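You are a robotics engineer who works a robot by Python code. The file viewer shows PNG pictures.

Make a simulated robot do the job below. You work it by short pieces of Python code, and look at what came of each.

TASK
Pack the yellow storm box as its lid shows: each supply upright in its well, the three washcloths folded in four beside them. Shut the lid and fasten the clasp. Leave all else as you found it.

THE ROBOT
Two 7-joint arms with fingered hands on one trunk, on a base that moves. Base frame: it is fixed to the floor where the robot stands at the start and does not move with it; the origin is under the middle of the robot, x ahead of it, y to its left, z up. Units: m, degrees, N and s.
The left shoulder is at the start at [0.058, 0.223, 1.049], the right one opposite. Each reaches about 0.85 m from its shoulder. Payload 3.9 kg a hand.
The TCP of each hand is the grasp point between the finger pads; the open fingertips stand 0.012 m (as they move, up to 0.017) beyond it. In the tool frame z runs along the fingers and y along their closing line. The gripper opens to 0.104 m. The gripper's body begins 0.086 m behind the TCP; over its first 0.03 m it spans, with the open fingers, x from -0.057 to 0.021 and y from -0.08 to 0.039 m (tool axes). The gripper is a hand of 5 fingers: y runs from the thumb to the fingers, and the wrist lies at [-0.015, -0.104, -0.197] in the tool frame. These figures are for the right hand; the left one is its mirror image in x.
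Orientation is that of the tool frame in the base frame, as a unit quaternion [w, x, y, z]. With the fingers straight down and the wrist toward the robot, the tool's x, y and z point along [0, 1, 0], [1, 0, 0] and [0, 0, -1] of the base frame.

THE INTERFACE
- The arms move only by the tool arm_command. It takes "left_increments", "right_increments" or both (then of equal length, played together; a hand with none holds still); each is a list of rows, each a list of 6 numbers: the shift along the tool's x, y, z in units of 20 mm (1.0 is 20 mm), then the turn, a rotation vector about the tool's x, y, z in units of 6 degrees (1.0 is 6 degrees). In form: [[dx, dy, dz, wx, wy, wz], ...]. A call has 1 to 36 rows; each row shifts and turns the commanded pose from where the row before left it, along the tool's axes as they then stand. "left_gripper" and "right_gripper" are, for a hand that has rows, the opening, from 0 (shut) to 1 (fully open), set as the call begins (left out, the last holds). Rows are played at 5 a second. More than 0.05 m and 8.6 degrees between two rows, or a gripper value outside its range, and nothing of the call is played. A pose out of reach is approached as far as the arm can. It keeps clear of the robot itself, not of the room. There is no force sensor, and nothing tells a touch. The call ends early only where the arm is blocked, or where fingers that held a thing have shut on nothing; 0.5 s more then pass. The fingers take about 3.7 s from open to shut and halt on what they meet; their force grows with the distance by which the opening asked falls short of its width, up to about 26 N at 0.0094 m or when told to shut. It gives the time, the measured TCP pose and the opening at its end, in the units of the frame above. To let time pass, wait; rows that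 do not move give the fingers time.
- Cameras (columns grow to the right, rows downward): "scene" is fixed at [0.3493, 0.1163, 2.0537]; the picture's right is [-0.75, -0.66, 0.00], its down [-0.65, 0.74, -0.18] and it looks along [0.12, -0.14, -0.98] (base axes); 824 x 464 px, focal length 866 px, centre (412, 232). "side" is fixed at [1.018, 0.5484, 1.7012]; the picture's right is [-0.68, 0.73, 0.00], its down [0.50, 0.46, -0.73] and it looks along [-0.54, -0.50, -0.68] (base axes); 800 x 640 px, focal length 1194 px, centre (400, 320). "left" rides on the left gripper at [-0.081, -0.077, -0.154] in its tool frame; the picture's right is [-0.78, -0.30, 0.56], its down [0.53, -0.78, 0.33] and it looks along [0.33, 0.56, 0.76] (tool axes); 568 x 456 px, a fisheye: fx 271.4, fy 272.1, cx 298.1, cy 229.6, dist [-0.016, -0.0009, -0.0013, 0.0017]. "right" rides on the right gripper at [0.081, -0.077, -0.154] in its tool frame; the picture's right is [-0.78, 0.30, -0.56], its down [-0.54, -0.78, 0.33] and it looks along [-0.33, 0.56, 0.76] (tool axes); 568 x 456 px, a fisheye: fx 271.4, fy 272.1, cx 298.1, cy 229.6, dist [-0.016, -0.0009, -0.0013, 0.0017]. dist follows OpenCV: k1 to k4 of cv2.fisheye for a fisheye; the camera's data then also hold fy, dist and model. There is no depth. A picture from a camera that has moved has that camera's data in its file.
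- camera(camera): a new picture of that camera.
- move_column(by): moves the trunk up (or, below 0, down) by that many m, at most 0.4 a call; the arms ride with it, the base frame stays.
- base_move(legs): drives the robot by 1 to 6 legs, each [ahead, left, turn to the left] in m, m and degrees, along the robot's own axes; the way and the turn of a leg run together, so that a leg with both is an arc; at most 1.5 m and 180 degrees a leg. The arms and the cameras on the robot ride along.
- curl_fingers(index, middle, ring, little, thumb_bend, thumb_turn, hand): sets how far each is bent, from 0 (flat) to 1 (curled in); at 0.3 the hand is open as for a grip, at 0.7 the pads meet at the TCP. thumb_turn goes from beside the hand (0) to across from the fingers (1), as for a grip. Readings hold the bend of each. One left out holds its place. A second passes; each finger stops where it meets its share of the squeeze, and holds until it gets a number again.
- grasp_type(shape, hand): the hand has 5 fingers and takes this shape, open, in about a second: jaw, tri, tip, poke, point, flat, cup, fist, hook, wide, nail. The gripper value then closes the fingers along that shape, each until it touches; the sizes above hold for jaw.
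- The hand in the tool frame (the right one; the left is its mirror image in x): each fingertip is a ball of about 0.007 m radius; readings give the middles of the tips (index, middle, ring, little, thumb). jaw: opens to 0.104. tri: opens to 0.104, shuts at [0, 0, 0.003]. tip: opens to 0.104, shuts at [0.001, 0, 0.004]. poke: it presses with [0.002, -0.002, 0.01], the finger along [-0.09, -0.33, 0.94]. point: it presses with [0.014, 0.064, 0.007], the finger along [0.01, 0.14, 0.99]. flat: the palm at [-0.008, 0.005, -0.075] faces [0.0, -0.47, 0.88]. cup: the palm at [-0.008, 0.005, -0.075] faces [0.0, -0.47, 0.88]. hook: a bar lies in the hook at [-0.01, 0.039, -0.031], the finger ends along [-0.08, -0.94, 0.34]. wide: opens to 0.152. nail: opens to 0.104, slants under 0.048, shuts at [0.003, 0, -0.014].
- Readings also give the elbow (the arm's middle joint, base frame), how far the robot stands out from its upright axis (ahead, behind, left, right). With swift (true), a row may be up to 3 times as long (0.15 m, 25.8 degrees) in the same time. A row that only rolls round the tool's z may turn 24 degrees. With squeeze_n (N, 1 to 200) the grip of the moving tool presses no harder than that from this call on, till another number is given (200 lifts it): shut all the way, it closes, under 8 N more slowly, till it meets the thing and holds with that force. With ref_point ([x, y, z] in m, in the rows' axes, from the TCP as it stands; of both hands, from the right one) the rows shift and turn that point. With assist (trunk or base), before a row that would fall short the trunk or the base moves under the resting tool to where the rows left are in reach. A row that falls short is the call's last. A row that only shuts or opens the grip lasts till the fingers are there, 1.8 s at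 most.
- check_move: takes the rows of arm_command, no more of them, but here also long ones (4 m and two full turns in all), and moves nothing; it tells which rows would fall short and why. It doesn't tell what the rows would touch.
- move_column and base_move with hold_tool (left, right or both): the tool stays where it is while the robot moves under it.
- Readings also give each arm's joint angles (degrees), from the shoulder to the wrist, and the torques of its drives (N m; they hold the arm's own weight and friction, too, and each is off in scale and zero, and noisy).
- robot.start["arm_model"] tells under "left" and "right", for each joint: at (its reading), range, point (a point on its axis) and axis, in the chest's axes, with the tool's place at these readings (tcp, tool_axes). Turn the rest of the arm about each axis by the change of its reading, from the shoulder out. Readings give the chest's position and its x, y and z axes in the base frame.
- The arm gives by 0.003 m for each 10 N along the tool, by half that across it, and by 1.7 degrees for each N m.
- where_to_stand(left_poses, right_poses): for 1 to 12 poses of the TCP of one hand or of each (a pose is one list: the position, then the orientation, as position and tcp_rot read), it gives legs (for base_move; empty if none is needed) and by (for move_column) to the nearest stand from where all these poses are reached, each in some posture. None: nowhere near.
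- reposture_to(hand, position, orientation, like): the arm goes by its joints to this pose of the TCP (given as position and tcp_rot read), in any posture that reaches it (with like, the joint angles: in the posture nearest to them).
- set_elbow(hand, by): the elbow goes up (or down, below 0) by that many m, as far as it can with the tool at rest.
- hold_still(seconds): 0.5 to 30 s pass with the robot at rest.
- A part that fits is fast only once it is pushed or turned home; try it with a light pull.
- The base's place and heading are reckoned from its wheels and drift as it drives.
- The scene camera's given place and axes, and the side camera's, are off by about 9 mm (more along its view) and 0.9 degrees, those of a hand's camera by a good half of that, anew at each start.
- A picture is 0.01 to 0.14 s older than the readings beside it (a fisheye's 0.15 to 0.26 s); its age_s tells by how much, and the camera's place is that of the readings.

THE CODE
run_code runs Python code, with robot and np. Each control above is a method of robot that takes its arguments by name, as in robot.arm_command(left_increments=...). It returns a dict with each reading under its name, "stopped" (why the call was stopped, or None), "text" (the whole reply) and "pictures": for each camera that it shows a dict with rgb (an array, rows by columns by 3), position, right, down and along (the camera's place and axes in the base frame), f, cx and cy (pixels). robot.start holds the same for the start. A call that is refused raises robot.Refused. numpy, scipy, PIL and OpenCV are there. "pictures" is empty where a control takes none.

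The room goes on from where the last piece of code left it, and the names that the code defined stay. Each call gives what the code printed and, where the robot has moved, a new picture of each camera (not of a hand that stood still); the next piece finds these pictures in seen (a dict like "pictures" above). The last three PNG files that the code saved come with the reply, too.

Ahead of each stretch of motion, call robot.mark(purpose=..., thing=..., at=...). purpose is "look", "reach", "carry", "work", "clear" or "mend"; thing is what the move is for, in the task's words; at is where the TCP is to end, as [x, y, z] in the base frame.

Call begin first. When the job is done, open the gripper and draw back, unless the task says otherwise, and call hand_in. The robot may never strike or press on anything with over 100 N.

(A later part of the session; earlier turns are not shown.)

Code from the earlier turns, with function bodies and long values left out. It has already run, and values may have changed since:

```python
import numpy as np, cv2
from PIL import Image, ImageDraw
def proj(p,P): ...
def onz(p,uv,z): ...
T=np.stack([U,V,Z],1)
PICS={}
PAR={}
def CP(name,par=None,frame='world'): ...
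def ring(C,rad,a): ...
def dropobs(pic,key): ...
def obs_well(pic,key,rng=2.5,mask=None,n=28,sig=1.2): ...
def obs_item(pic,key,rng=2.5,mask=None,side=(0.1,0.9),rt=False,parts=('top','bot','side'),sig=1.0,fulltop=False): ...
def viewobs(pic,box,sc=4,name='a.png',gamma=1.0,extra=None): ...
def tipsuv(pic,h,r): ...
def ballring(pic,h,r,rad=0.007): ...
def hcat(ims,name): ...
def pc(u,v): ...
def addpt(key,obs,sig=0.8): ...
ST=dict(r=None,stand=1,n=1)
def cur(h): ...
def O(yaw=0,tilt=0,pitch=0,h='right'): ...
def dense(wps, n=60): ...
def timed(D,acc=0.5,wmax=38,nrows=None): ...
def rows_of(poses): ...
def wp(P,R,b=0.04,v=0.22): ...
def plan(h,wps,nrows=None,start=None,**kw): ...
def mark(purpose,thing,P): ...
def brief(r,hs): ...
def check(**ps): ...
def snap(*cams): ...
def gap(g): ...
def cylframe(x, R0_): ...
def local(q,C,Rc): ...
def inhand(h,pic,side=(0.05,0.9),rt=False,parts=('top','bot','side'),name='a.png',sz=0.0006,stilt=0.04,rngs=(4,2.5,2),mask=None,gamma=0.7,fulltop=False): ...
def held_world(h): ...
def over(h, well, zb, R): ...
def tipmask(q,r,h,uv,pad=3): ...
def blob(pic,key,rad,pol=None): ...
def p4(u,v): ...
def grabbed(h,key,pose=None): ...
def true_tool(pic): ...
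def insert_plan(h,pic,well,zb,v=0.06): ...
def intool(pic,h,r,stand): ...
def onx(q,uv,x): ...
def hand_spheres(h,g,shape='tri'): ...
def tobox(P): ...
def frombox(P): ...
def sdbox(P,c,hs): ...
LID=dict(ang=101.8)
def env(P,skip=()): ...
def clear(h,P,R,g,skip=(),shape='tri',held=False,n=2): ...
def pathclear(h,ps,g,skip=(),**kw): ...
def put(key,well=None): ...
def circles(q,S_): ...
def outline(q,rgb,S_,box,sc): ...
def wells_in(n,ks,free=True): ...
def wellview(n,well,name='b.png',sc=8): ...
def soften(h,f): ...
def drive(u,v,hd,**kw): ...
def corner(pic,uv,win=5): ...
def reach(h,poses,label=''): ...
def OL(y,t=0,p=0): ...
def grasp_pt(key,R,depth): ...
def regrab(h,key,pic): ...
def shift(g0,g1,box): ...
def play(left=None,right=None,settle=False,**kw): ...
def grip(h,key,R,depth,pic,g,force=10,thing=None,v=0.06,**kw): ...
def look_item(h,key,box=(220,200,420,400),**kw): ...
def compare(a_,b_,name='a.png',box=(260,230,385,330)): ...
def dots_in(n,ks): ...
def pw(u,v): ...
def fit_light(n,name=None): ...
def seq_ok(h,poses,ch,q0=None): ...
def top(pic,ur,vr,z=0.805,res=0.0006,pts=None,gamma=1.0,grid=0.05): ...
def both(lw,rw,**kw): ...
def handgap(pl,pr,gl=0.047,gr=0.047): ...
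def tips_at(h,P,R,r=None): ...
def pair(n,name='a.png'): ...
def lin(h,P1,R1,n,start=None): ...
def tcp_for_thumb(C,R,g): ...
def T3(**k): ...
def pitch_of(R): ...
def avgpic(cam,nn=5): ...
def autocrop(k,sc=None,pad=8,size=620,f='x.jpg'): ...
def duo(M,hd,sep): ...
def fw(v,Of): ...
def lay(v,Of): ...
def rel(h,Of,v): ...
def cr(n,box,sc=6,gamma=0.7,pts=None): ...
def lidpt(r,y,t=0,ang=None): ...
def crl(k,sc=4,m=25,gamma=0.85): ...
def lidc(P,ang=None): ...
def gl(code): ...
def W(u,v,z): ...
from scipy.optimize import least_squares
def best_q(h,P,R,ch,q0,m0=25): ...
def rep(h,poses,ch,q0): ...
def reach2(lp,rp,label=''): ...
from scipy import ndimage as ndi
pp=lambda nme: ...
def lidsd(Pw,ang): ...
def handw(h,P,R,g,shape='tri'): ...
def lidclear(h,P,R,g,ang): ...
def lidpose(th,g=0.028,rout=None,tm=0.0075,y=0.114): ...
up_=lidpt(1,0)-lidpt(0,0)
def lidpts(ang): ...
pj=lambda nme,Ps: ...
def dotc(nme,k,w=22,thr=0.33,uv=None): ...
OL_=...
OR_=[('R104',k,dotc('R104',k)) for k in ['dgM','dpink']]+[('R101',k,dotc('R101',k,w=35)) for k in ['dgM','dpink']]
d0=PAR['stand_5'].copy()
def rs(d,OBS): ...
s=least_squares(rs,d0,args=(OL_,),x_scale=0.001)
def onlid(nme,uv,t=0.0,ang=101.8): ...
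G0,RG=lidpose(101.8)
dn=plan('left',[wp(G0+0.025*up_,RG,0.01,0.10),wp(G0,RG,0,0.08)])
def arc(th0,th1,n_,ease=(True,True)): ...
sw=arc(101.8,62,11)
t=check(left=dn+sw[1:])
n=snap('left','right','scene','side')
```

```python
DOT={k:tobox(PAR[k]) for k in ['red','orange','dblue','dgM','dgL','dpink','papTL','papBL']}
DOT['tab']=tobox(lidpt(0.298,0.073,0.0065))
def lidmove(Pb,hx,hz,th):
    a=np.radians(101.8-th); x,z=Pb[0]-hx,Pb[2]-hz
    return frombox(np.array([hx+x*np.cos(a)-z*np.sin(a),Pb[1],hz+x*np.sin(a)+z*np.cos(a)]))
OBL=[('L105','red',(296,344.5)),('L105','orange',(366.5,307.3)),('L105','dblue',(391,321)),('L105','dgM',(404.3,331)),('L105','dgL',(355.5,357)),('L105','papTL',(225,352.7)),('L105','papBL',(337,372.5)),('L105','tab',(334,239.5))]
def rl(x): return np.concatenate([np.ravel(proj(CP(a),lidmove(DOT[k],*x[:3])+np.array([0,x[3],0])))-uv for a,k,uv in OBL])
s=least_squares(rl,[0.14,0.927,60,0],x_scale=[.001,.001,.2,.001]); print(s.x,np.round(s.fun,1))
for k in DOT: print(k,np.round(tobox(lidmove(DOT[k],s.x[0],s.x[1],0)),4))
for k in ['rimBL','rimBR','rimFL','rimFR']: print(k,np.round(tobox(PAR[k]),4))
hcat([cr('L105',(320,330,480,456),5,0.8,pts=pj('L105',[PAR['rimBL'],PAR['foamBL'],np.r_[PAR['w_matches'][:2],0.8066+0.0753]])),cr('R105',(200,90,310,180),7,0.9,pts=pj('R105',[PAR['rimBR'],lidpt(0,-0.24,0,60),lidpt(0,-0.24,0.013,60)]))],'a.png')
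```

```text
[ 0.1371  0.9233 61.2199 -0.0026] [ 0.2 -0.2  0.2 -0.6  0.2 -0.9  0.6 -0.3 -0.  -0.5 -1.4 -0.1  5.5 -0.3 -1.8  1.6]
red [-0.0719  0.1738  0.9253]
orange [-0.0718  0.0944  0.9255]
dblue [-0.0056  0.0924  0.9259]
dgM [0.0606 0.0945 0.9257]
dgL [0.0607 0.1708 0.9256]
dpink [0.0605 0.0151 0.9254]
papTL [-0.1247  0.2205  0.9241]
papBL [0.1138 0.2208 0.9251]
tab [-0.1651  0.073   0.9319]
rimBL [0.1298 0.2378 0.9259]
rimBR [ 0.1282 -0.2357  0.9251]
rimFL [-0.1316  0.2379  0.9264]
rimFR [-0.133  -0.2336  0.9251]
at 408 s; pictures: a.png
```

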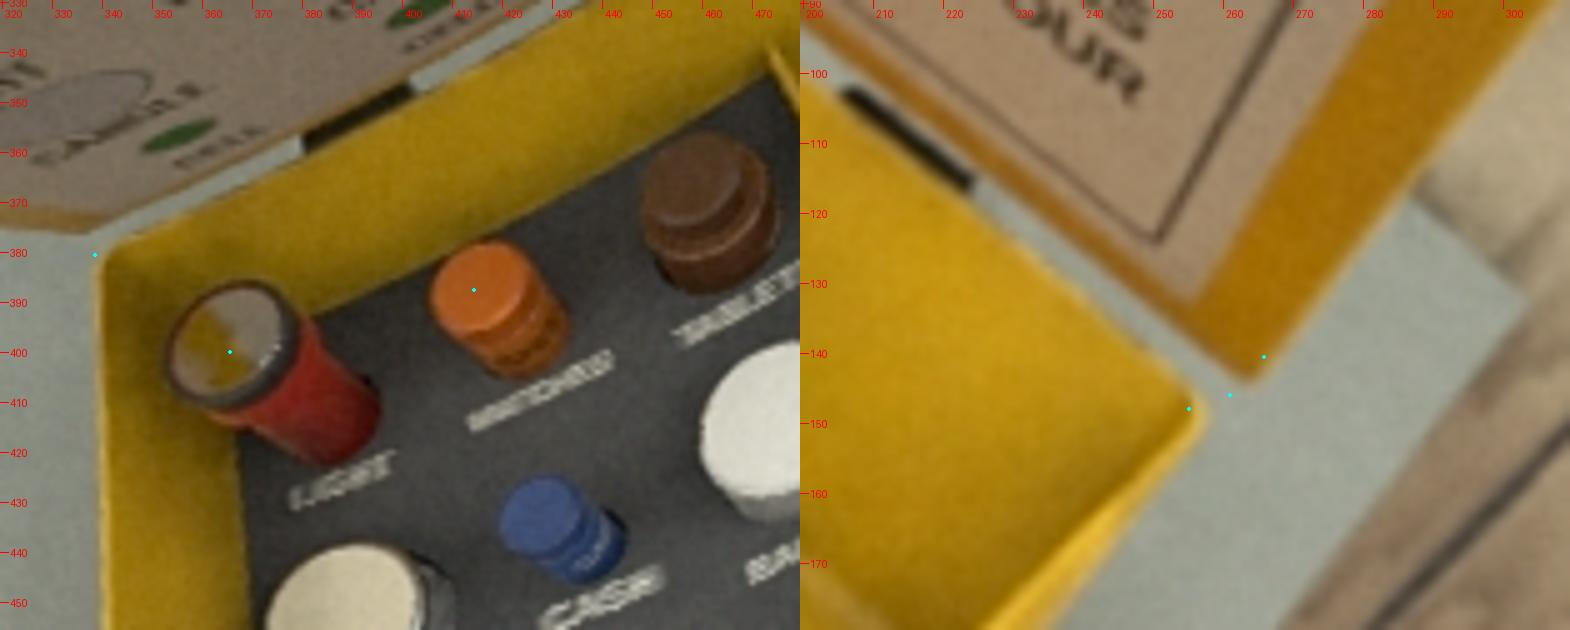

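```python
ths=[62,60,56,51,46,41,36,31,26,21.5,17,13,9.5,6.5,4,2,0.6,-0.4]
sw=[lidpose(th) for th in ths]; sw[0]=cur('left')
t=check(left=sw); assert 'fall short' not in t
pathclear('left',sw,0.029,skip=('lid',))
mark('work','lid',sw[-1][0])
r=play(left=sw,settle=True)
n=snap('left','right','scene','side'); pair(n[:2],'a.png')
cr(n[0],(200,150,500,400),4,0.9,pts=pj(n[0],lidpts(0))).save('b.png')
```

```text
check: every row is in reach
left fingertips at the last pose, as now bent (base frame): [[0.572, 0.18, 0.951], [0.574, 0.198, 0.95], [0.512, 0.222, 0.961], [0.507, 0.234, 0.964], [0.547, 0.192, 0.915]]
clear mm (row): [(6.4, 'front', 17), (68.3, 'repel', 17), (68.9, 'foam', 17), (74.3, 'cell', 17), (79.3, 'leftw', 16), (97.8, 'clasp', 14)]
t 411.7 stopped None chest z 1.192
 left [0.579  0.0799 0.936 ] y [ 0.541 -0.183  0.821] z [ 0.774 -0.272 -0.571] gap 0.0269 J [68.0, 30.8, -116.5, 124.0, -43.7, -86.5, 107.9] elbow [0.44 0.45 1.06]
pics ['L106', 'R106', 'sc106', 'sd106']
at 412 s; pictures: scene, left, side, a.png, b.png
```

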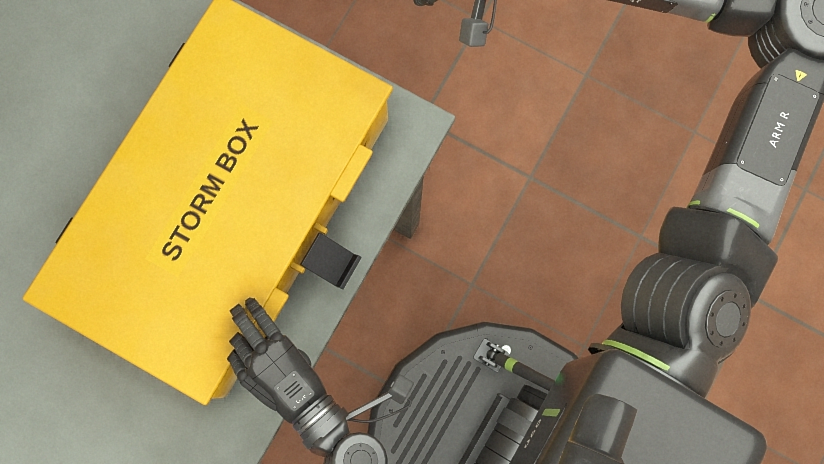

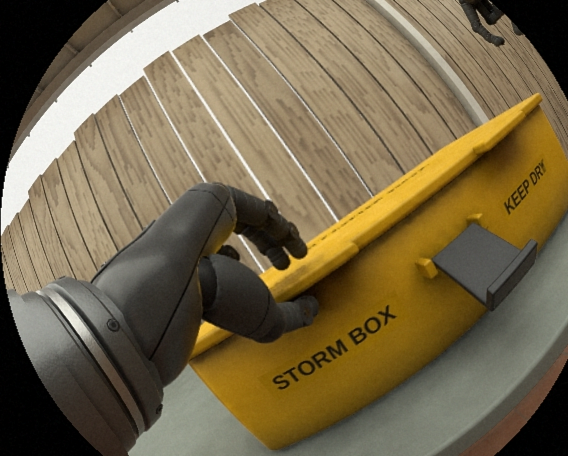

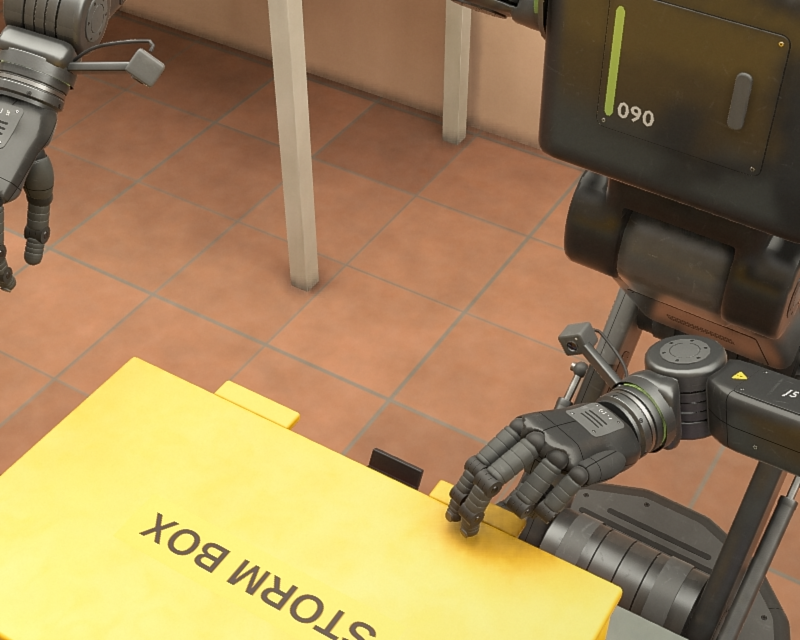

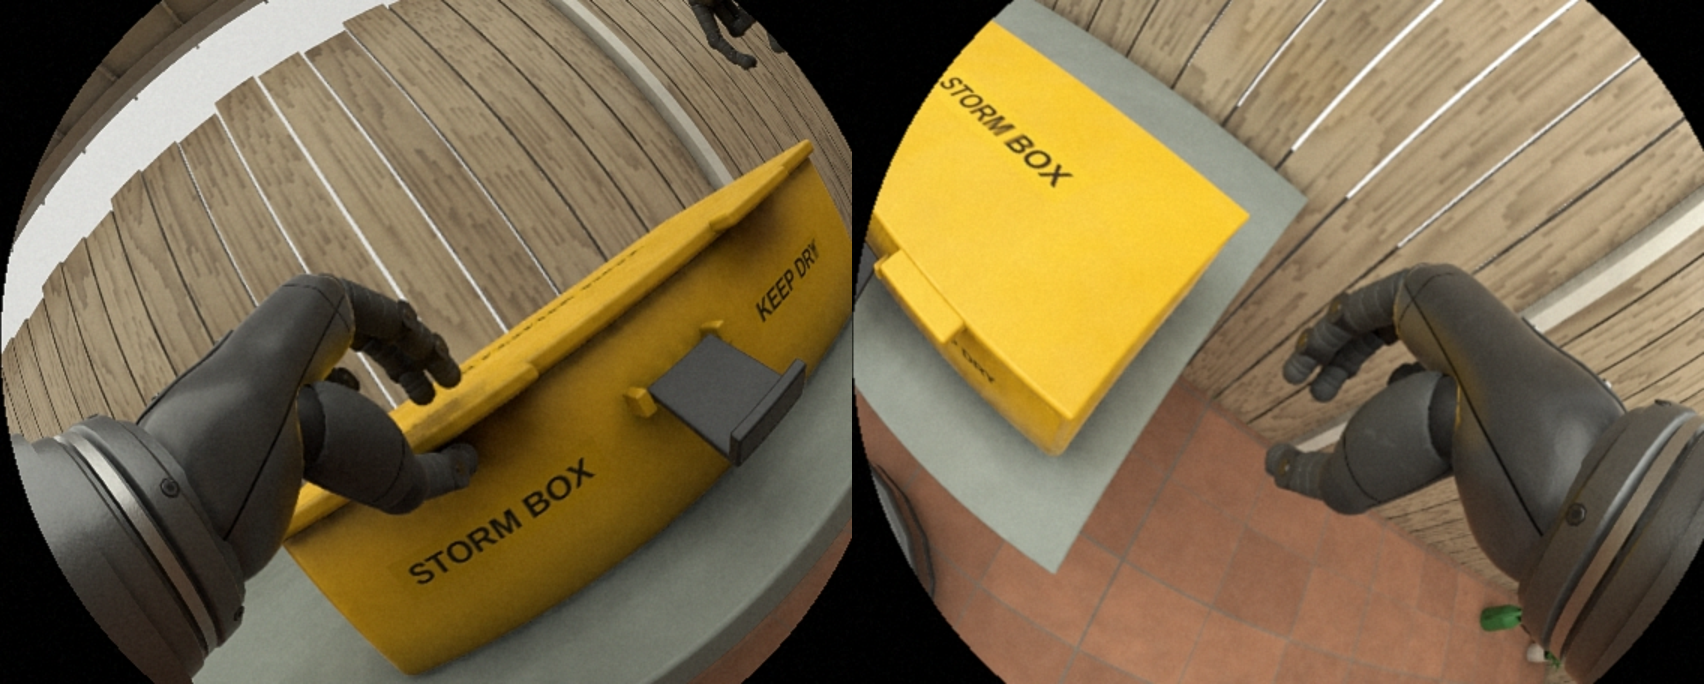

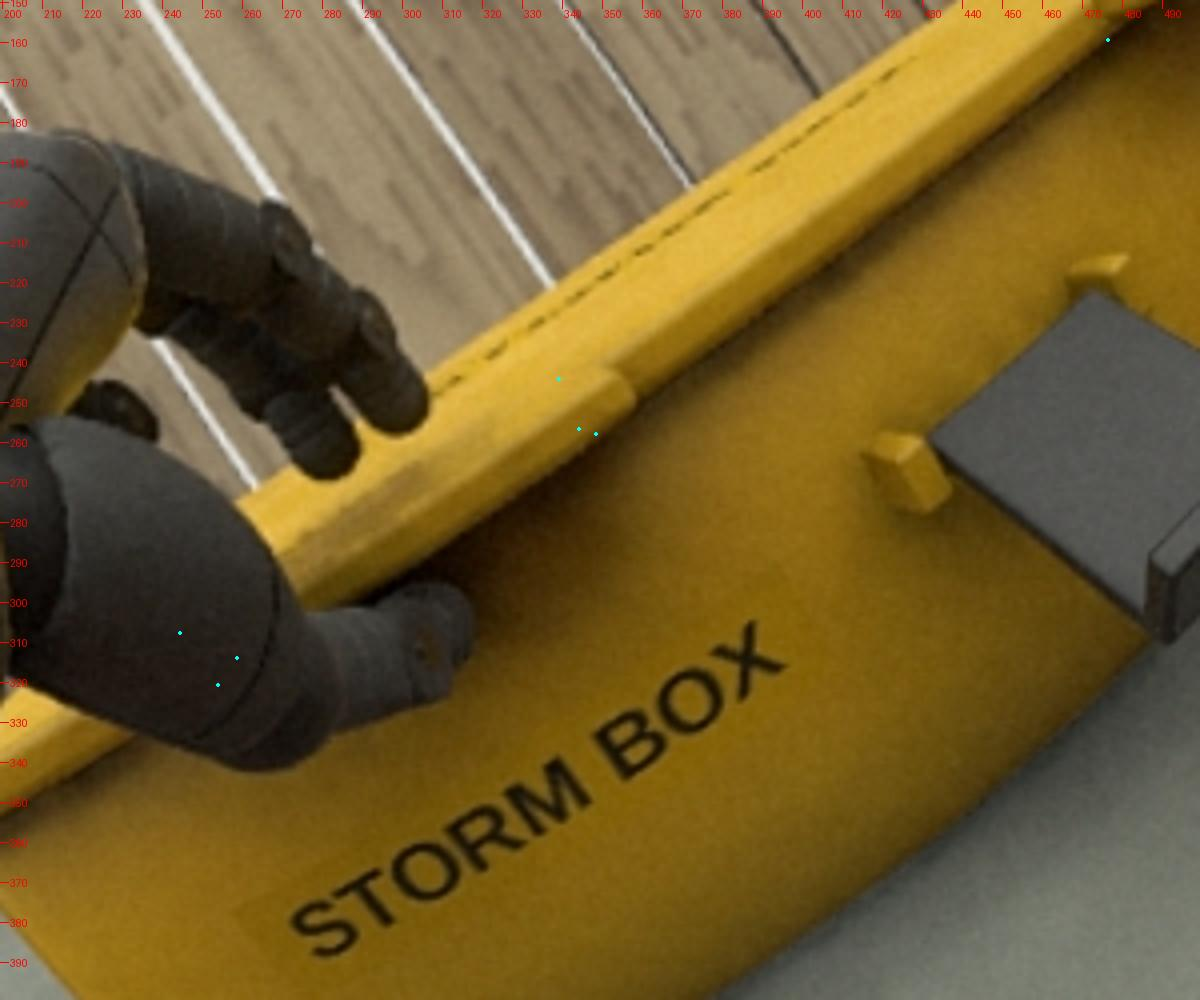

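```python
CL={'rootR':[-0.1468,-0.0231,0.8885],'rootL':[-0.1472,0.0273,0.8904],'kneeR':[-0.1983,-0.0221,0.8609],'kneeL':[-0.1982,0.0272,0.8605],'lipoR':[-0.2106,-0.0232,0.8707],'lipoL':[-0.2104,0.0274,0.8717],'lipiR':[-0.2059,-0.0228,0.8738]}
cr('L106',(405,195,555,325),8,0.7,pts=pj('L106',[frombox(np.array(v)) for v in CL.values()])).save('a.png')
for k,d in {'lidFR':dict(sc106=(392,85),sd106=(134,357.5),R106=(146,279),L106=(539,93)),'lidFL':dict(sc106=(207,405),sd106=(622,589)),'lidBR':dict(R106=(265,143))}.items():
    if len(d)>1: P,e=T3(**d); print(k,np.round(tobox(P),4),np.round(e,4))
hcat([cr('L106',(490,70,568,170),8,0.8),cr('R106',(110,240,190,320),8,0.9)],'b.png')
```

```text
lidFR [-0.1395 -0.2409  0.9353] [0.0007 0.0035 0.0037 0.0004]
lidFL [-0.1416  0.2428  0.9345] [0.0006 0.0006]
at 412 s; pictures: a.png, b.png
```

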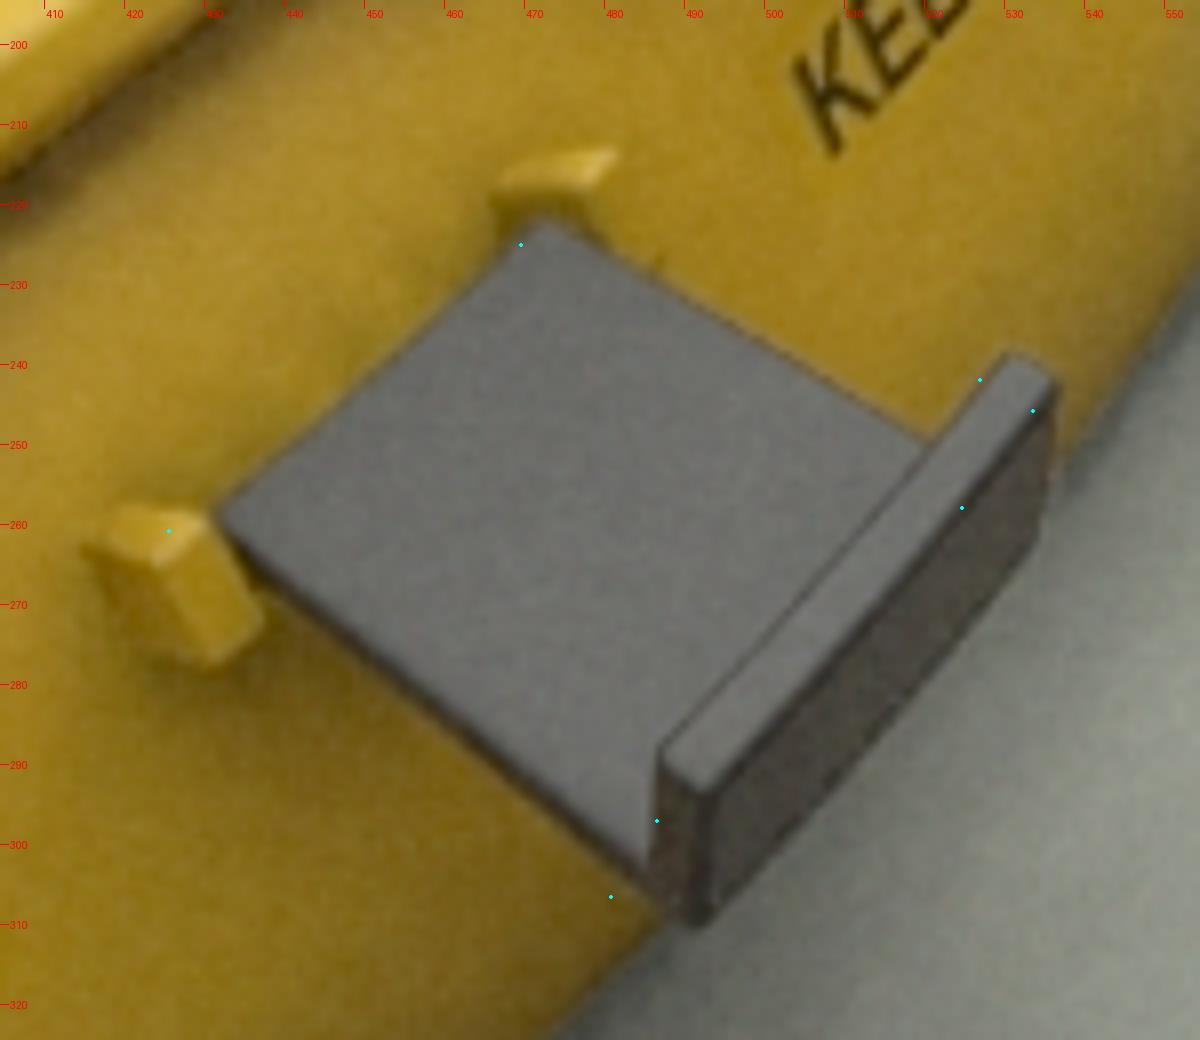

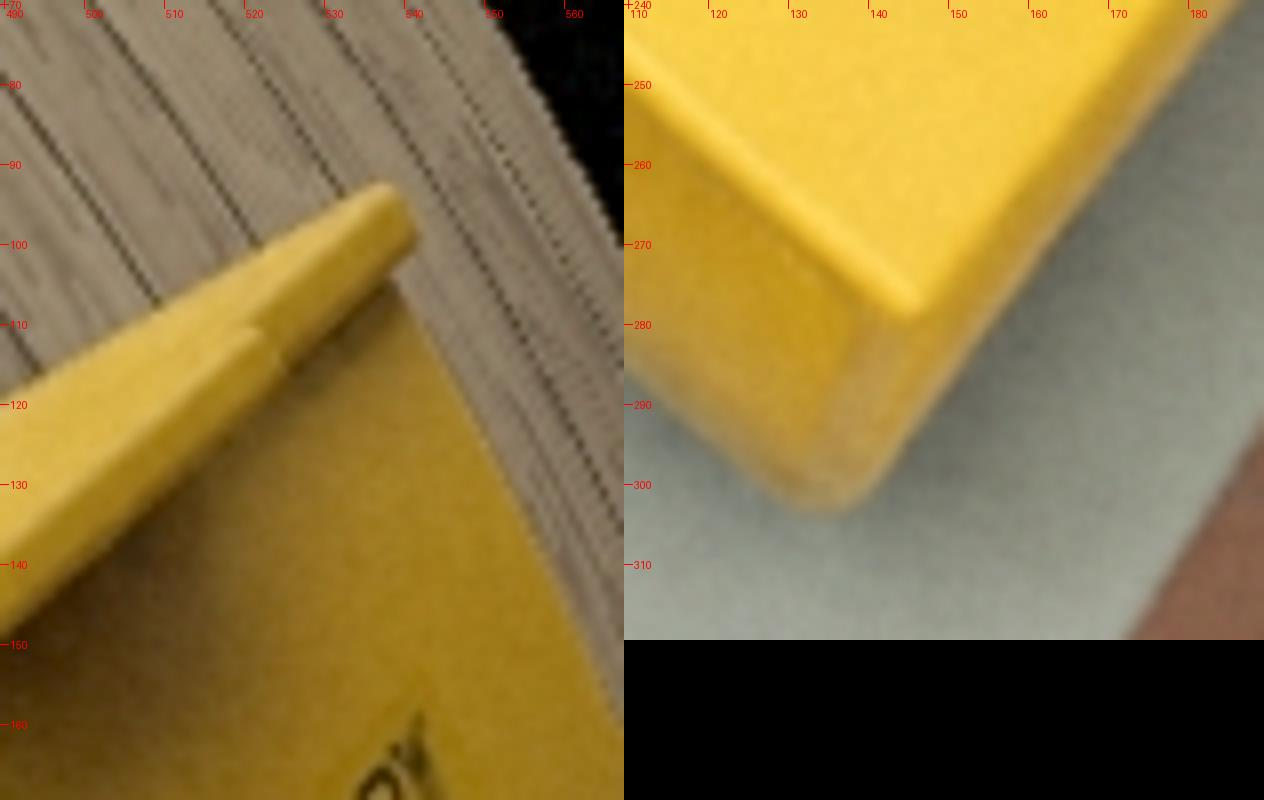

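```python
print(ST['r']['left_bend'],ST['r']['left_fingertips'])
LID['ang']=0.0
CH=np.array([-0.1465,-0.002,0.886])
def cl_axes(phi): a=np.radians(phi); return np.array([-np.sin(a),0,np.cos(a)]),np.array([-np.cos(a),0,-np.sin(a)])
def claspsd(Pw,phi):
    d,o=cl_axes(phi); q=np.array([tobox(x) for x in Pw])-CH; L=np.c_[q@d,q[:,1],q@o]
    def sb(c,hs):
        e=np.abs(L-c)-hs; return np.linalg.norm(np.maximum(e,0),axis=1)+np.minimum(e.max(1),0)
    return np.minimum(sb([0.031,0,0],[0.032,0.025,0.0025]),sb([0.0603,0,-0.008],[0.0028,0.025,0.0105]))
TH=np.array(ST['r']['left_fingertips'][4])
S0=hand_spheres('left',0.027)
flat=np.array([[x_,0.028+f_*0.078,-0.073+f_*0.055,0.009] for x_ in (-0.011,0.009) for f_ in np.linspace(0,1,9)])
SF=np.r_[S0[36:54],flat,S0[54:]]
def thumbpose(Pb,pit,yaw=-12):
    R=OL(yaw+1.17,0,pit); return frombox(np.array(Pb))-R@TH,R
def cl_clear(P,R,phi):
    C=P+SF[:,:3]@R.T; d=(claspsd(C,phi)-SF[:,3])*1000; dl=(lidsd(C,0)[0]-SF[:,3])*1000
    B=np.array([tobox(x) for x in C]); wall=np.where(B[:,2]<0.93,(-0.134-B[:,0]-SF[:,3])*1000,999); tab=np.where(C[:,0]>0.48,(C[:,2]-0.801-SF[:,3])*1000,999)
    return dict(thumb=round(d[:18].min(),1),rest=round(d[18:].min(),1),lid=round(dl.min(),1),wall=round(wall.min(),1),table=round(tab.min(),1))
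def phi_on(P,R):
    C=P+SF[:18,:3]@R.T
    for phi in np.arange(120,-10,-1.0):
        if (claspsd(C,phi)-SF[:18,3]).min()>=0 and phi<=phi_on.last: phi_on.last=phi; return phi
YT=0.004
def thb(phi,r_=0.047,off=0.010):
    d,o=cl_axes(phi); q=CH+r_*d+off*o; q[1]=YT; return q
path=[([-0.232,YT,0.838],62),([-0.205,YT,0.837],62),([-0.188,YT,0.838],62),([-0.188,YT,0.851],62),([-0.190,YT,0.865],62)]+[(thb(ph),np.interp(ph,[0,90],[58,62])) for ph in (88,75,62,49,36,24,14,6,0)]
phi_on.last=120
for Pb,pit in path:
    P,R=thumbpose(Pb,pit); ph=phi_on(P,R); print(np.round(Pb,3),ph,cl_clear(P,R,ph))
Lp=[(cur('left')[0]+[-0.045,0,0],cur('left')[1])]+[thumbpose(*x) for x in path]
t=reach2(Lp,[([0.66,-0.25,1.0],O(8,0,5)),([0.68,-0.16,0.97],O(8)),([0.68,-0.16,0.945],O(8))])
```

```text
[0.59, 0.59, 0.95, 0.96, 0.59, 1.0] [[-0.0086, 0.0205, 0.0039], [0.0089, 0.021, 0.0034], [0.0256, -0.0073, -0.0545], [0.0366, -0.0077, -0.0618], [0.0002, -0.0214, 0.003]]
[-0.232  0.004  0.838] 120.0 {'thumb': np.float64(28.4), 'rest': np.float64(24.9), 'lid': np.float64(46.0), 'wall': np.float64(91.0), 'table': np.float64(28.4)}
[-0.205  0.004  0.837] 120.0 {'thumb': np.float64(9.7), 'rest': np.float64(7.3), 'lid': np.float64(21.3), 'wall': np.float64(64.0), 'table': np.float64(26.7)}
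[-0.188  0.004  0.838] 120.0 {'thumb': np.float64(6.9), 'rest': np.float64(3.2), 'lid': np.float64(10.9), 'wall': np.float64(47.0), 'table': np.float64(27.7)}
[-0.188  0.004  0.851] 113.0 {'thumb': np.float64(0.2), 'rest': np.float64(4.5), 'lid': np.float64(22.7), 'wall': np.float64(47.0), 'table': np.float64(40.7)}
[-0.19   0.004  0.865] 99.0 {'thumb': np.float64(0.7), 'rest': np.float64(4.4), 'lid': np.float64(35.8), 'wall': np.float64(49.0), 'table': np.float64(54.7)}
[-0.194  0.004  0.878] 88.0 {'thumb': np.float64(0.2), 'rest': np.float64(5.6), 'lid': np.float64(48.7), 'wall': np.float64(52.9), 'table': np.float64(67.4)}
[-0.194  0.004  0.889] 76.0 {'thumb': np.float64(0.2), 'rest': np.float64(7.1), 'lid': np.float64(49.1), 'wall': np.float64(53.5), 'table': np.float64(78.5)}
[-0.193  0.004  0.899] 63.0 {'thumb': np.float64(0.3), 'rest': np.float64(9.9), 'lid': np.float64(48.5), 'wall': np.float64(51.8), 'table': np.float64(89.5)}
[-0.189  0.004  0.909] 50.0 {'thumb': np.float64(0.3), 'rest': np.float64(14.1), 'lid': np.float64(47.3), 'wall': np.float64(47.6), 'table': np.float64(99.8)}
[-0.182  0.004  0.918] 37.0 {'thumb': np.float64(0.2), 'rest': np.float64(17.9), 'lid': np.float64(38.6), 'wall': np.float64(41.3), 'table': np.float64(108.7)}
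[-0.175  0.004  0.925] 25.0 {'thumb': np.float64(0.1), 'rest': np.float64(19.6), 'lid': np.float64(30.1), 'wall': np.float64(33.8), 'table': np.float64(115.4)}
[-0.168  0.004  0.929] 15.0 {'thumb': np.float64(0.0), 'rest': np.float64(21.4), 'lid': np.float64(22.7), 'wall': np.float64(26.7), 'table': np.float64(119.7)}
[-0.161  0.004  0.932] 6.0 {'thumb': np.float64(0.7), 'rest': np.float64(23.7), 'lid': np.float64(16.5), 'wall': np.float64(999.0), 'table': np.float64(122.3)}
[-0.156  0.004  0.933] 0.0 {'thumb': np.float64(0.6), 'rest': np.float64(25.3), 'lid': np.float64(11.6), 'wall': np.float64(999.0), 'table': np.float64(123.6)}
 -> every row is in reach
at 412 s; pictures: scene, side
```

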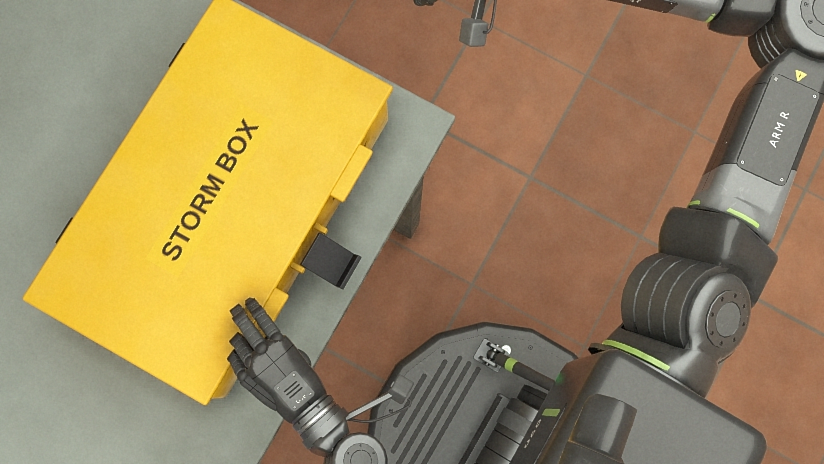

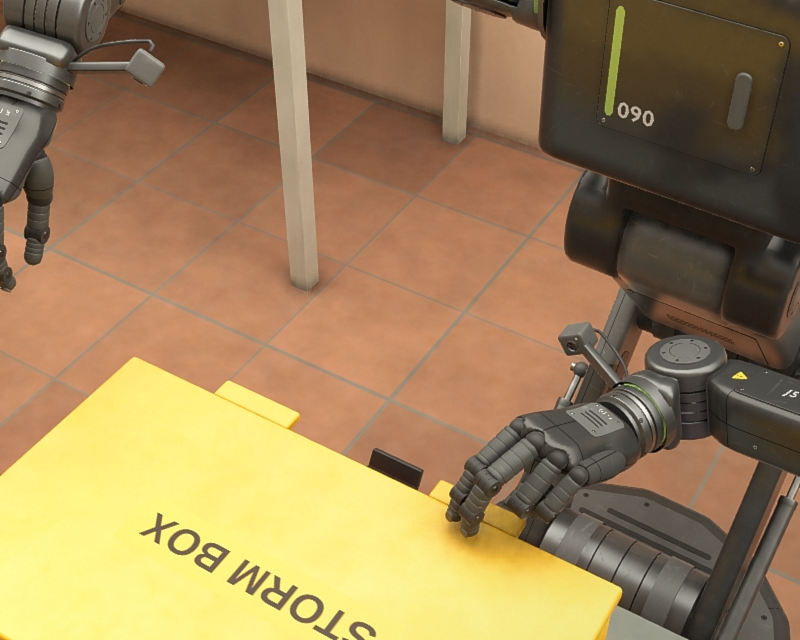

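```python
mark('clear','lid',cur('left')[0])
r=robot.curl_fingers(index=0.0,middle=0.0,hand='left'); ST['r']=r
print(r['stopped'],r['left_bend'],r['left_fingertips'])
F=np.array(r['left_fingertips']); TH=F[4]
flat=np.array([list(np.array([F[i][0],0.028,-0.073])*(1-f_)+F[i]*f_)+[0.009] for i in (0,1) for f_ in np.linspace(0,1,9)])
SF=np.r_[S0[36:54],flat,S0[54:]]
phi_on.last=120
for Pb,pit in path[:6]:
    P,R=thumbpose(Pb,pit); ph=phi_on(P,R); print(np.round(Pb,3),ph,cl_clear(P,R,ph))
```

```text
None [0.23, 0.22, 0.95, 0.96, 0.49, 1.0] [[-0.0087, 0.0711, -0.0029], [0.0104, 0.0736, 0.0022], [0.0256, -0.0073, -0.0545], [0.0366, -0.0077, -0.0618], [0.0002, -0.0214, 0.003]]
[-0.232  0.004  0.838] 120.0 {'thumb': np.float64(28.4), 'rest': np.float64(24.9), 'lid': np.float64(40.3), 'wall': np.float64(43.9), 'table': np.float64(28.4)}
[-0.205  0.004  0.837] 120.0 {'thumb': np.float64(9.7), 'rest': np.float64(7.3), 'lid': np.float64(14.0), 'wall': np.float64(16.9), 'table': np.float64(26.7)}
[-0.188  0.004  0.838] 120.0 {'thumb': np.float64(6.9), 'rest': np.float64(3.2), 'lid': np.float64(-1.4), 'wall': np.float64(-0.1), 'table': np.float64(27.7)}
[-0.188  0.004  0.851] 113.0 {'thumb': np.float64(0.2), 'rest': np.float64(4.5), 'lid': np.float64(-4.1), 'wall': np.float64(47.0), 'table': np.float64(40.7)}
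[-0.19   0.004  0.865] 99.0 {'thumb': np.float64(0.7), 'rest': np.float64(4.4), 'lid': np.float64(1.0), 'wall': np.float64(49.0), 'table': np.float64(54.7)}
[-0.194  0.004  0.878] 88.0 {'thumb': np.float64(0.2), 'rest': np.float64(5.6), 'lid': np.float64(13.5), 'wall': np.float64(52.9), 'table': np.float64(67.4)}
at 414 s; pictures: scene, left, side
```

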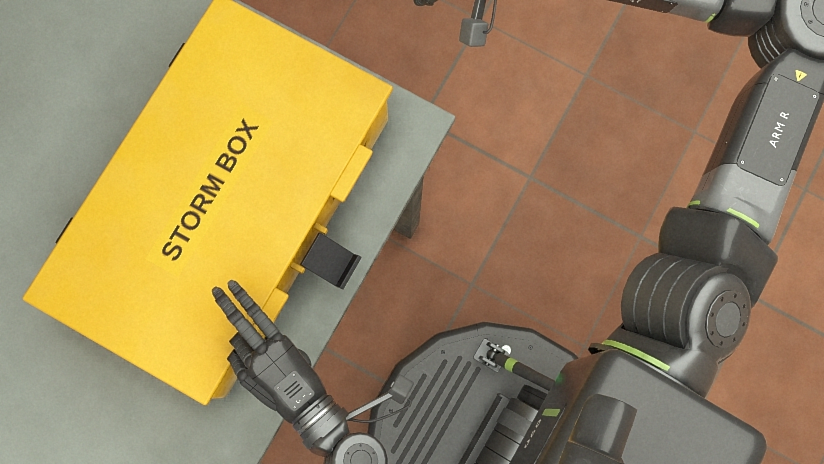

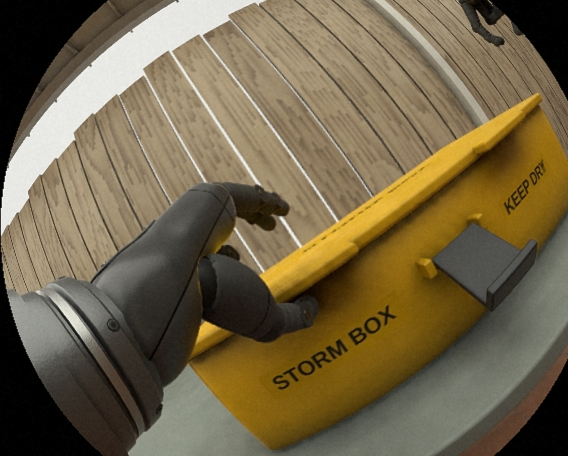

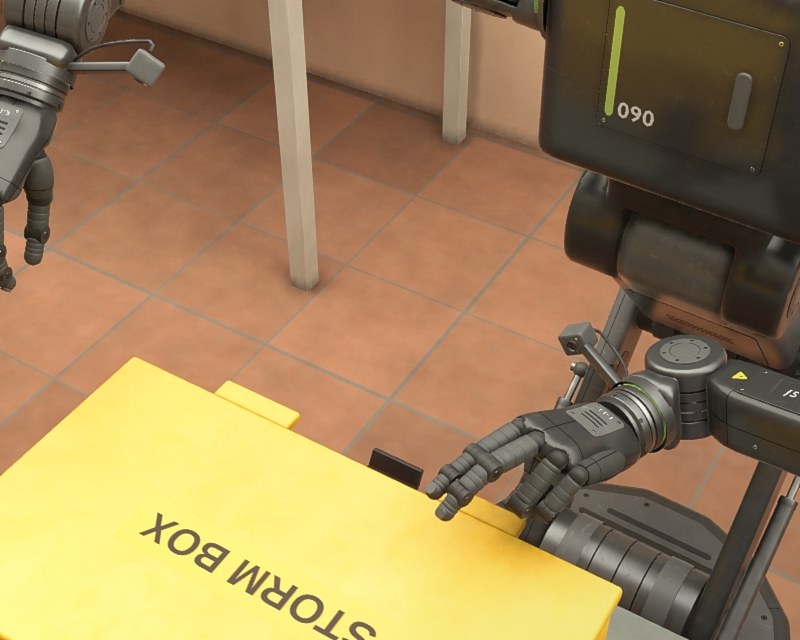

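```python
r=robot.camera(camera='left'); print(r['time'],r.get('left_bend'),r.get('left_fingertips'))
Image.fromarray(r['pictures']['left']['rgb']).save('a.png')
```

```text
Traceback (most recent call last):
  File "code198", line 1, in <module>
    r=robot.camera(camera='left'); print(r['time'],r.get('left_bend'),r.get('left_fingertips'))
                                         ~^^^^^^^^
KeyError: 'time'
at 414 s; pictures: none, as the robot has not moved
```

```python
print(r.keys(), r['text'][:300])
t=robot.check_move(left_increments=[[0,0,0,0,0,0]]); print(t['text']); print(t.keys())
print(np.round(tips_at('left',*cur('left')),3) if True else '')
print(np.round([T@x for x in tips_at('left',*cur('left'))],3))
```

```text
dict_keys(['stopped', 'text', 'taken', 'pictures']) taken
every row is in reach
left fingertips at the last pose, as now bent (base frame): [[0.594, 0.177, 0.996], [0.602, 0.196, 0.994], [0.512, 0.222, 0.961], [0.507, 0.234, 0.964], [0.548, 0.192, 0.916]]
dict_keys(['stopped', 'text', 'every row is in reach', 'left fingertips at the last pose, as now bent (base frame)', 'pictures'])
[[0.612 0.059 0.996]
 [0.624 0.075 0.995]
 [0.541 0.12  0.961]
 [0.539 0.132 0.965]
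 [0.57  0.083 0.917]]
[[0.59  0.175 0.996]
 [0.598 0.193 0.995]
 [0.508 0.221 0.961]
 [0.504 0.233 0.965]
 [0.543 0.19  0.917]]
at 414 s; pictures: scene, side
```

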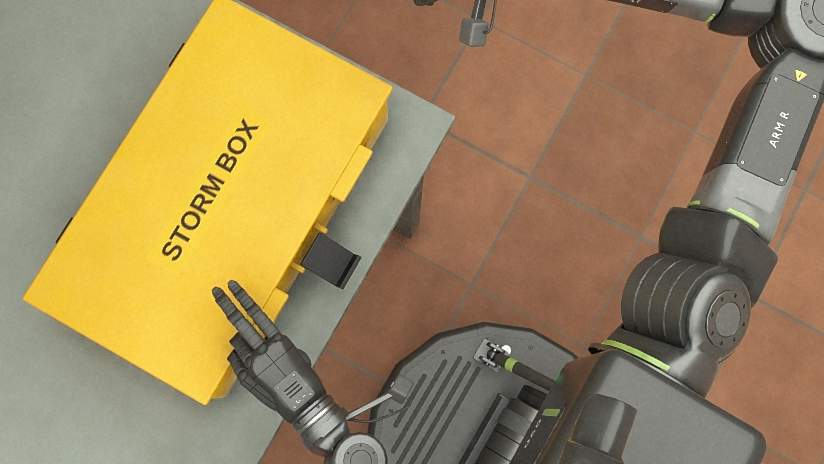

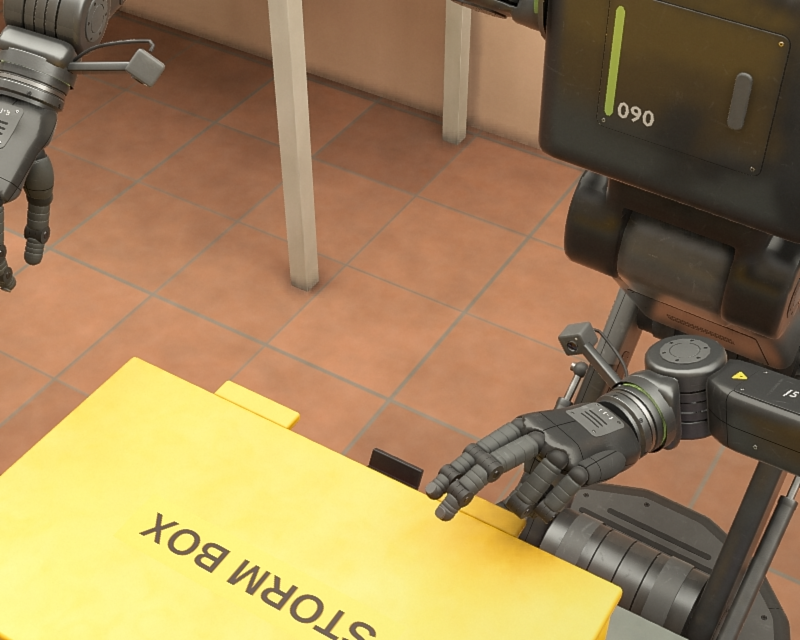

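```python
r=ST['r']; YT=0.007
def thumbpose(Pb,pit,yaw=-14):
    R=OL(yaw+1.17,0,pit); return frombox(np.array(Pb))-R@TH,R
path=[([-0.232,YT,0.839],70),([-0.205,YT,0.838],70),([-0.190,YT,0.839],70),([-0.190,YT,0.851],70),([-0.191,YT,0.865],69)]+[(thb(ph),np.interp(ph,[0,90],[60,68])) for ph in (88,75,62,49,36,24,14,6,0)]
phi_on.last=120
for Pb,pit in path:
    P,R=thumbpose(Pb,pit); ph=phi_on(P,R); print(np.round(Pb,3),ph,{k:float(v) for k,v in cl_clear(P,R,ph).items()})
P0,R0=cur('left')
lw=[wp(P0+np.array([-0.040,0.0,-0.003]),R0,0.015,0.12),wp(thumbpose([-0.240,0.045,0.862],66)[0],thumbpose([0,0,0],66)[1],0.03,0.16),wp(*thumbpose(*path[0]),0,0.12)]
PP=np.array([0.68,-0.16,0.9495])
rw=[wp([0.66,-0.24,1.0],O(8,0,4),0.04,0.2),wp(PP+[0,0,0.012],O(8),0,0.12)]
pl,pr=both(lw,rw); print(len(pl)); handgap(pl,pr)
for P,R in pl: print(np.round(P,3),{k:float(v) for k,v in cl_clear(P,R,120).items()})
t=reach2(pl[1:]+[thumbpose(*x) for x in path],pr[1:])
```

```text
[-0.232  0.007  0.839] 120.0 {'thumb': 27.8, 'rest': 30.7, 'lid': 51.7, 'wall': 55.7, 'table': 28.6}
[-0.205  0.007  0.838] 120.0 {'thumb': 8.8, 'rest': 11.9, 'lid': 24.7, 'wall': 28.7, 'table': 24.0}
[-0.19   0.007  0.839] 120.0 {'thumb': 7.4, 'rest': 7.7, 'lid': 9.7, 'wall': 13.7, 'table': 25.0}
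[-0.19   0.007  0.851] 115.0 {'thumb': 0.5, 'rest': 9.2, 'lid': 9.7, 'wall': 48.9, 'table': 37.0}
[-0.191  0.007  0.865] 101.0 {'thumb': 0.8, 'rest': 8.8, 'lid': 12.8, 'wall': 49.9, 'table': 51.5}
[-0.194  0.007  0.878] 89.0 {'thumb': 0.2, 'rest': 9.4, 'lid': 21.7, 'wall': 52.8, 'table': 64.7}
[-0.194  0.007  0.889] 76.0 {'thumb': 0.3, 'rest': 10.3, 'lid': 29.6, 'wall': 53.5, 'table': 76.1}
[-0.193  0.007  0.899] 63.0 {'thumb': 0.3, 'rest': 12.8, 'lid': 37.4, 'wall': 51.7, 'table': 87.3}
[-0.189  0.007  0.909] 50.0 {'thumb': 0.3, 'rest': 16.7, 'lid': 45.0, 'wall': 47.5, 'table': 97.9}
[-0.182  0.007  0.918] 37.0 {'thumb': 0.2, 'rest': 19.5, 'lid': 38.5, 'wall': 41.2, 'table': 107.3}
[-0.175  0.007  0.925] 25.0 {'thumb': 0.1, 'rest': 21.2, 'lid': 30.0, 'wall': 33.8, 'table': 114.5}
[-0.168  0.007  0.929] 14.0 {'thumb': 0.8, 'rest': 23.2, 'lid': 22.6, 'wall': 26.6, 'table': 119.2}
[-0.161  0.007  0.932] 6.0 {'thumb': 0.7, 'rest': 24.9, 'lid': 16.4, 'wall': 999.0, 'table': 122.1}
[-0.156  0.007  0.933] 0.0 {'thumb': 0.6, 'rest': 26.3, 'lid': 11.6, 'wall': 999.0, 'table': 123.5}
9
hand gap mm [393. 379. 348. 306. 270. 244. 225. 198. 186.]
[0.579 0.08  0.936] {'thumb': 90.9, 'rest': 124.8, 'lid': 4.1, 'wall': 8.6, 'table': 107.1}
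[0.568 0.08  0.935] {'thumb': 91.8, 'rest': 121.7, 'lid': 7.1, 'wall': 19.2, 'table': 106.3}
[0.547 0.079 0.933] {'thumb': 94.5, 'rest': 116.8, 'lid': 22.7, 'wall': 40.9, 'table': 104.2}
[0.527 0.063 0.922] {'thumb': 76.1, 'rest': 101.8, 'lid': 33.2, 'wall': 60.0, 'table': 92.4}
[0.512 0.043 0.908] {'thumb': 53.1, 'rest': 87.2, 'lid': 23.6, 'wall': 74.0, 'table': 77.9}
[0.498 0.023 0.894] {'thumb': 34.8, 'rest': 78.4, 'lid': 29.2, 'wall': 87.7, 'table': 63.0}
[ 0.49  -0.     0.879] {'thumb': 25.2, 'rest': 58.1, 'lid': 46.4, 'wall': 94.8, 'table': 48.4}
[ 0.492 -0.021  0.866] {'thumb': 26.7, 'rest': 38.2, 'lid': 52.2, 'wall': 77.2, 'table': 34.2}
[ 0.494 -0.03   0.86 ] {'thumb': 27.8, 'rest': 30.7, 'lid': 51.7, 'wall': 55.7, 'table': 28.6}
 -> every row is in reach
at 414 s; pictures: scene, side
```

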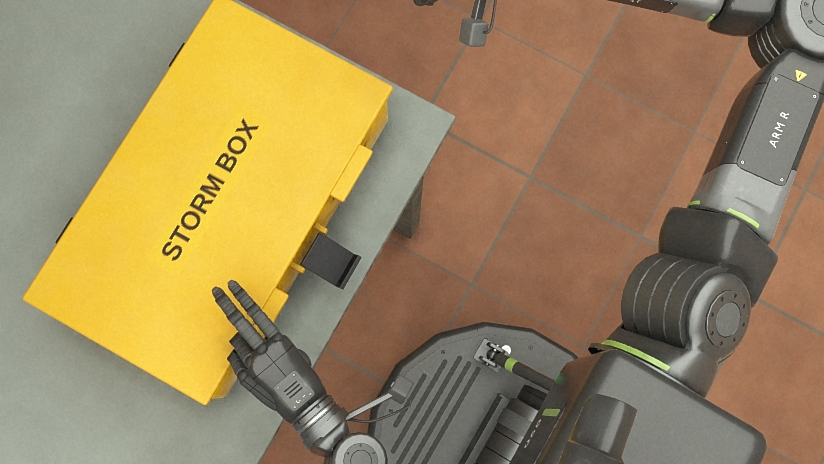

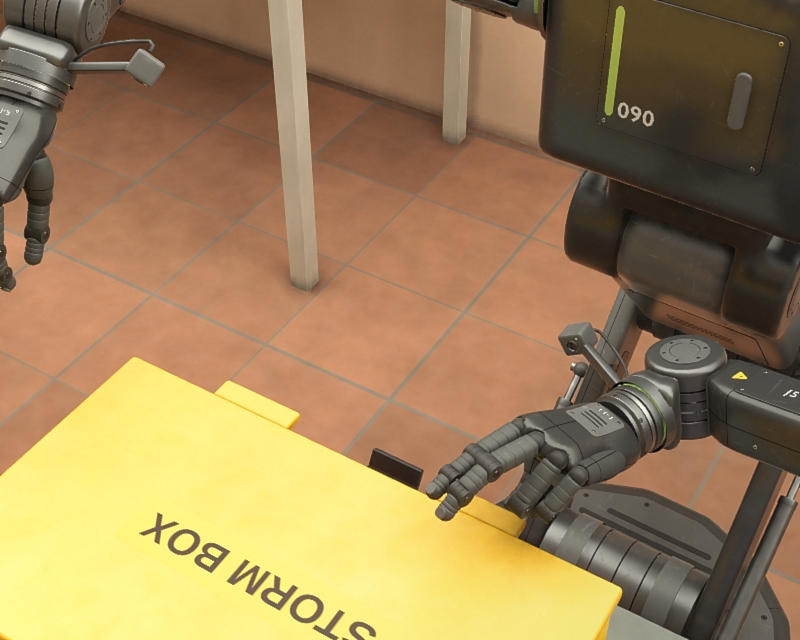

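```python
mark('reach','clasp',pl[-1][0])
r=play(left=pl,right=pr,right_gripper=gap(0.055),settle=True)
print(r['left_bend'],r['left_fingertips'],r['right_fingertips'])
n=snap('left','right','scene','side'); pair(n[:2],'a.png')
cr(n[0],(220,170,420,370),5,0.7,pts=pj(n[0],[frombox(np.array(v)+[0,-0.004,0]) for v in CL.values()])).save('b.png')
```

```text
t 416.5 stopped None chest z 1.191
 left [ 0.4944 -0.0305  0.86  ] y [ 0.335 -0.077  0.939] z [ 0.917 -0.203 -0.344] gap 0.1067 J [34.3, 7.6, -107.8, 94.1, -77.1, -94.3, 101.3] elbow [0.34 0.32 0.91]
 right [ 0.6797 -0.1598  0.9613] y [ 0.989  0.145 -0.002] z [-0.002 -0.004 -1.   ] gap 0.0535 J [110.4, 51.4, -120.4, 105.8, -115.6, 48.0, -121.1] elbow [ 0.38 -0.4   1.25]
[0.0, 0.0, 0.95, 0.96, 0.59, 1.0] [[-0.0122, 0.0959, -0.0239], [0.0103, 0.1059, -0.0194], [0.0256, -0.0073, -0.0545], [0.0366, -0.0077, -0.0618], [0.0002, -0.0214, 0.003]] [[0.0092, 0.0338, 0.004], [-0.0094, 0.0341, 0.0041], [-0.025, -0.0065, -0.0546], [-0.0363, -0.0081, -0.0612], [-0.0004, -0.0352, 0.0031]]
pics ['L107', 'R107', 'sc107', 'sd107']
at 416 s; pictures: scene, right, left, side, a.png, b.png
```

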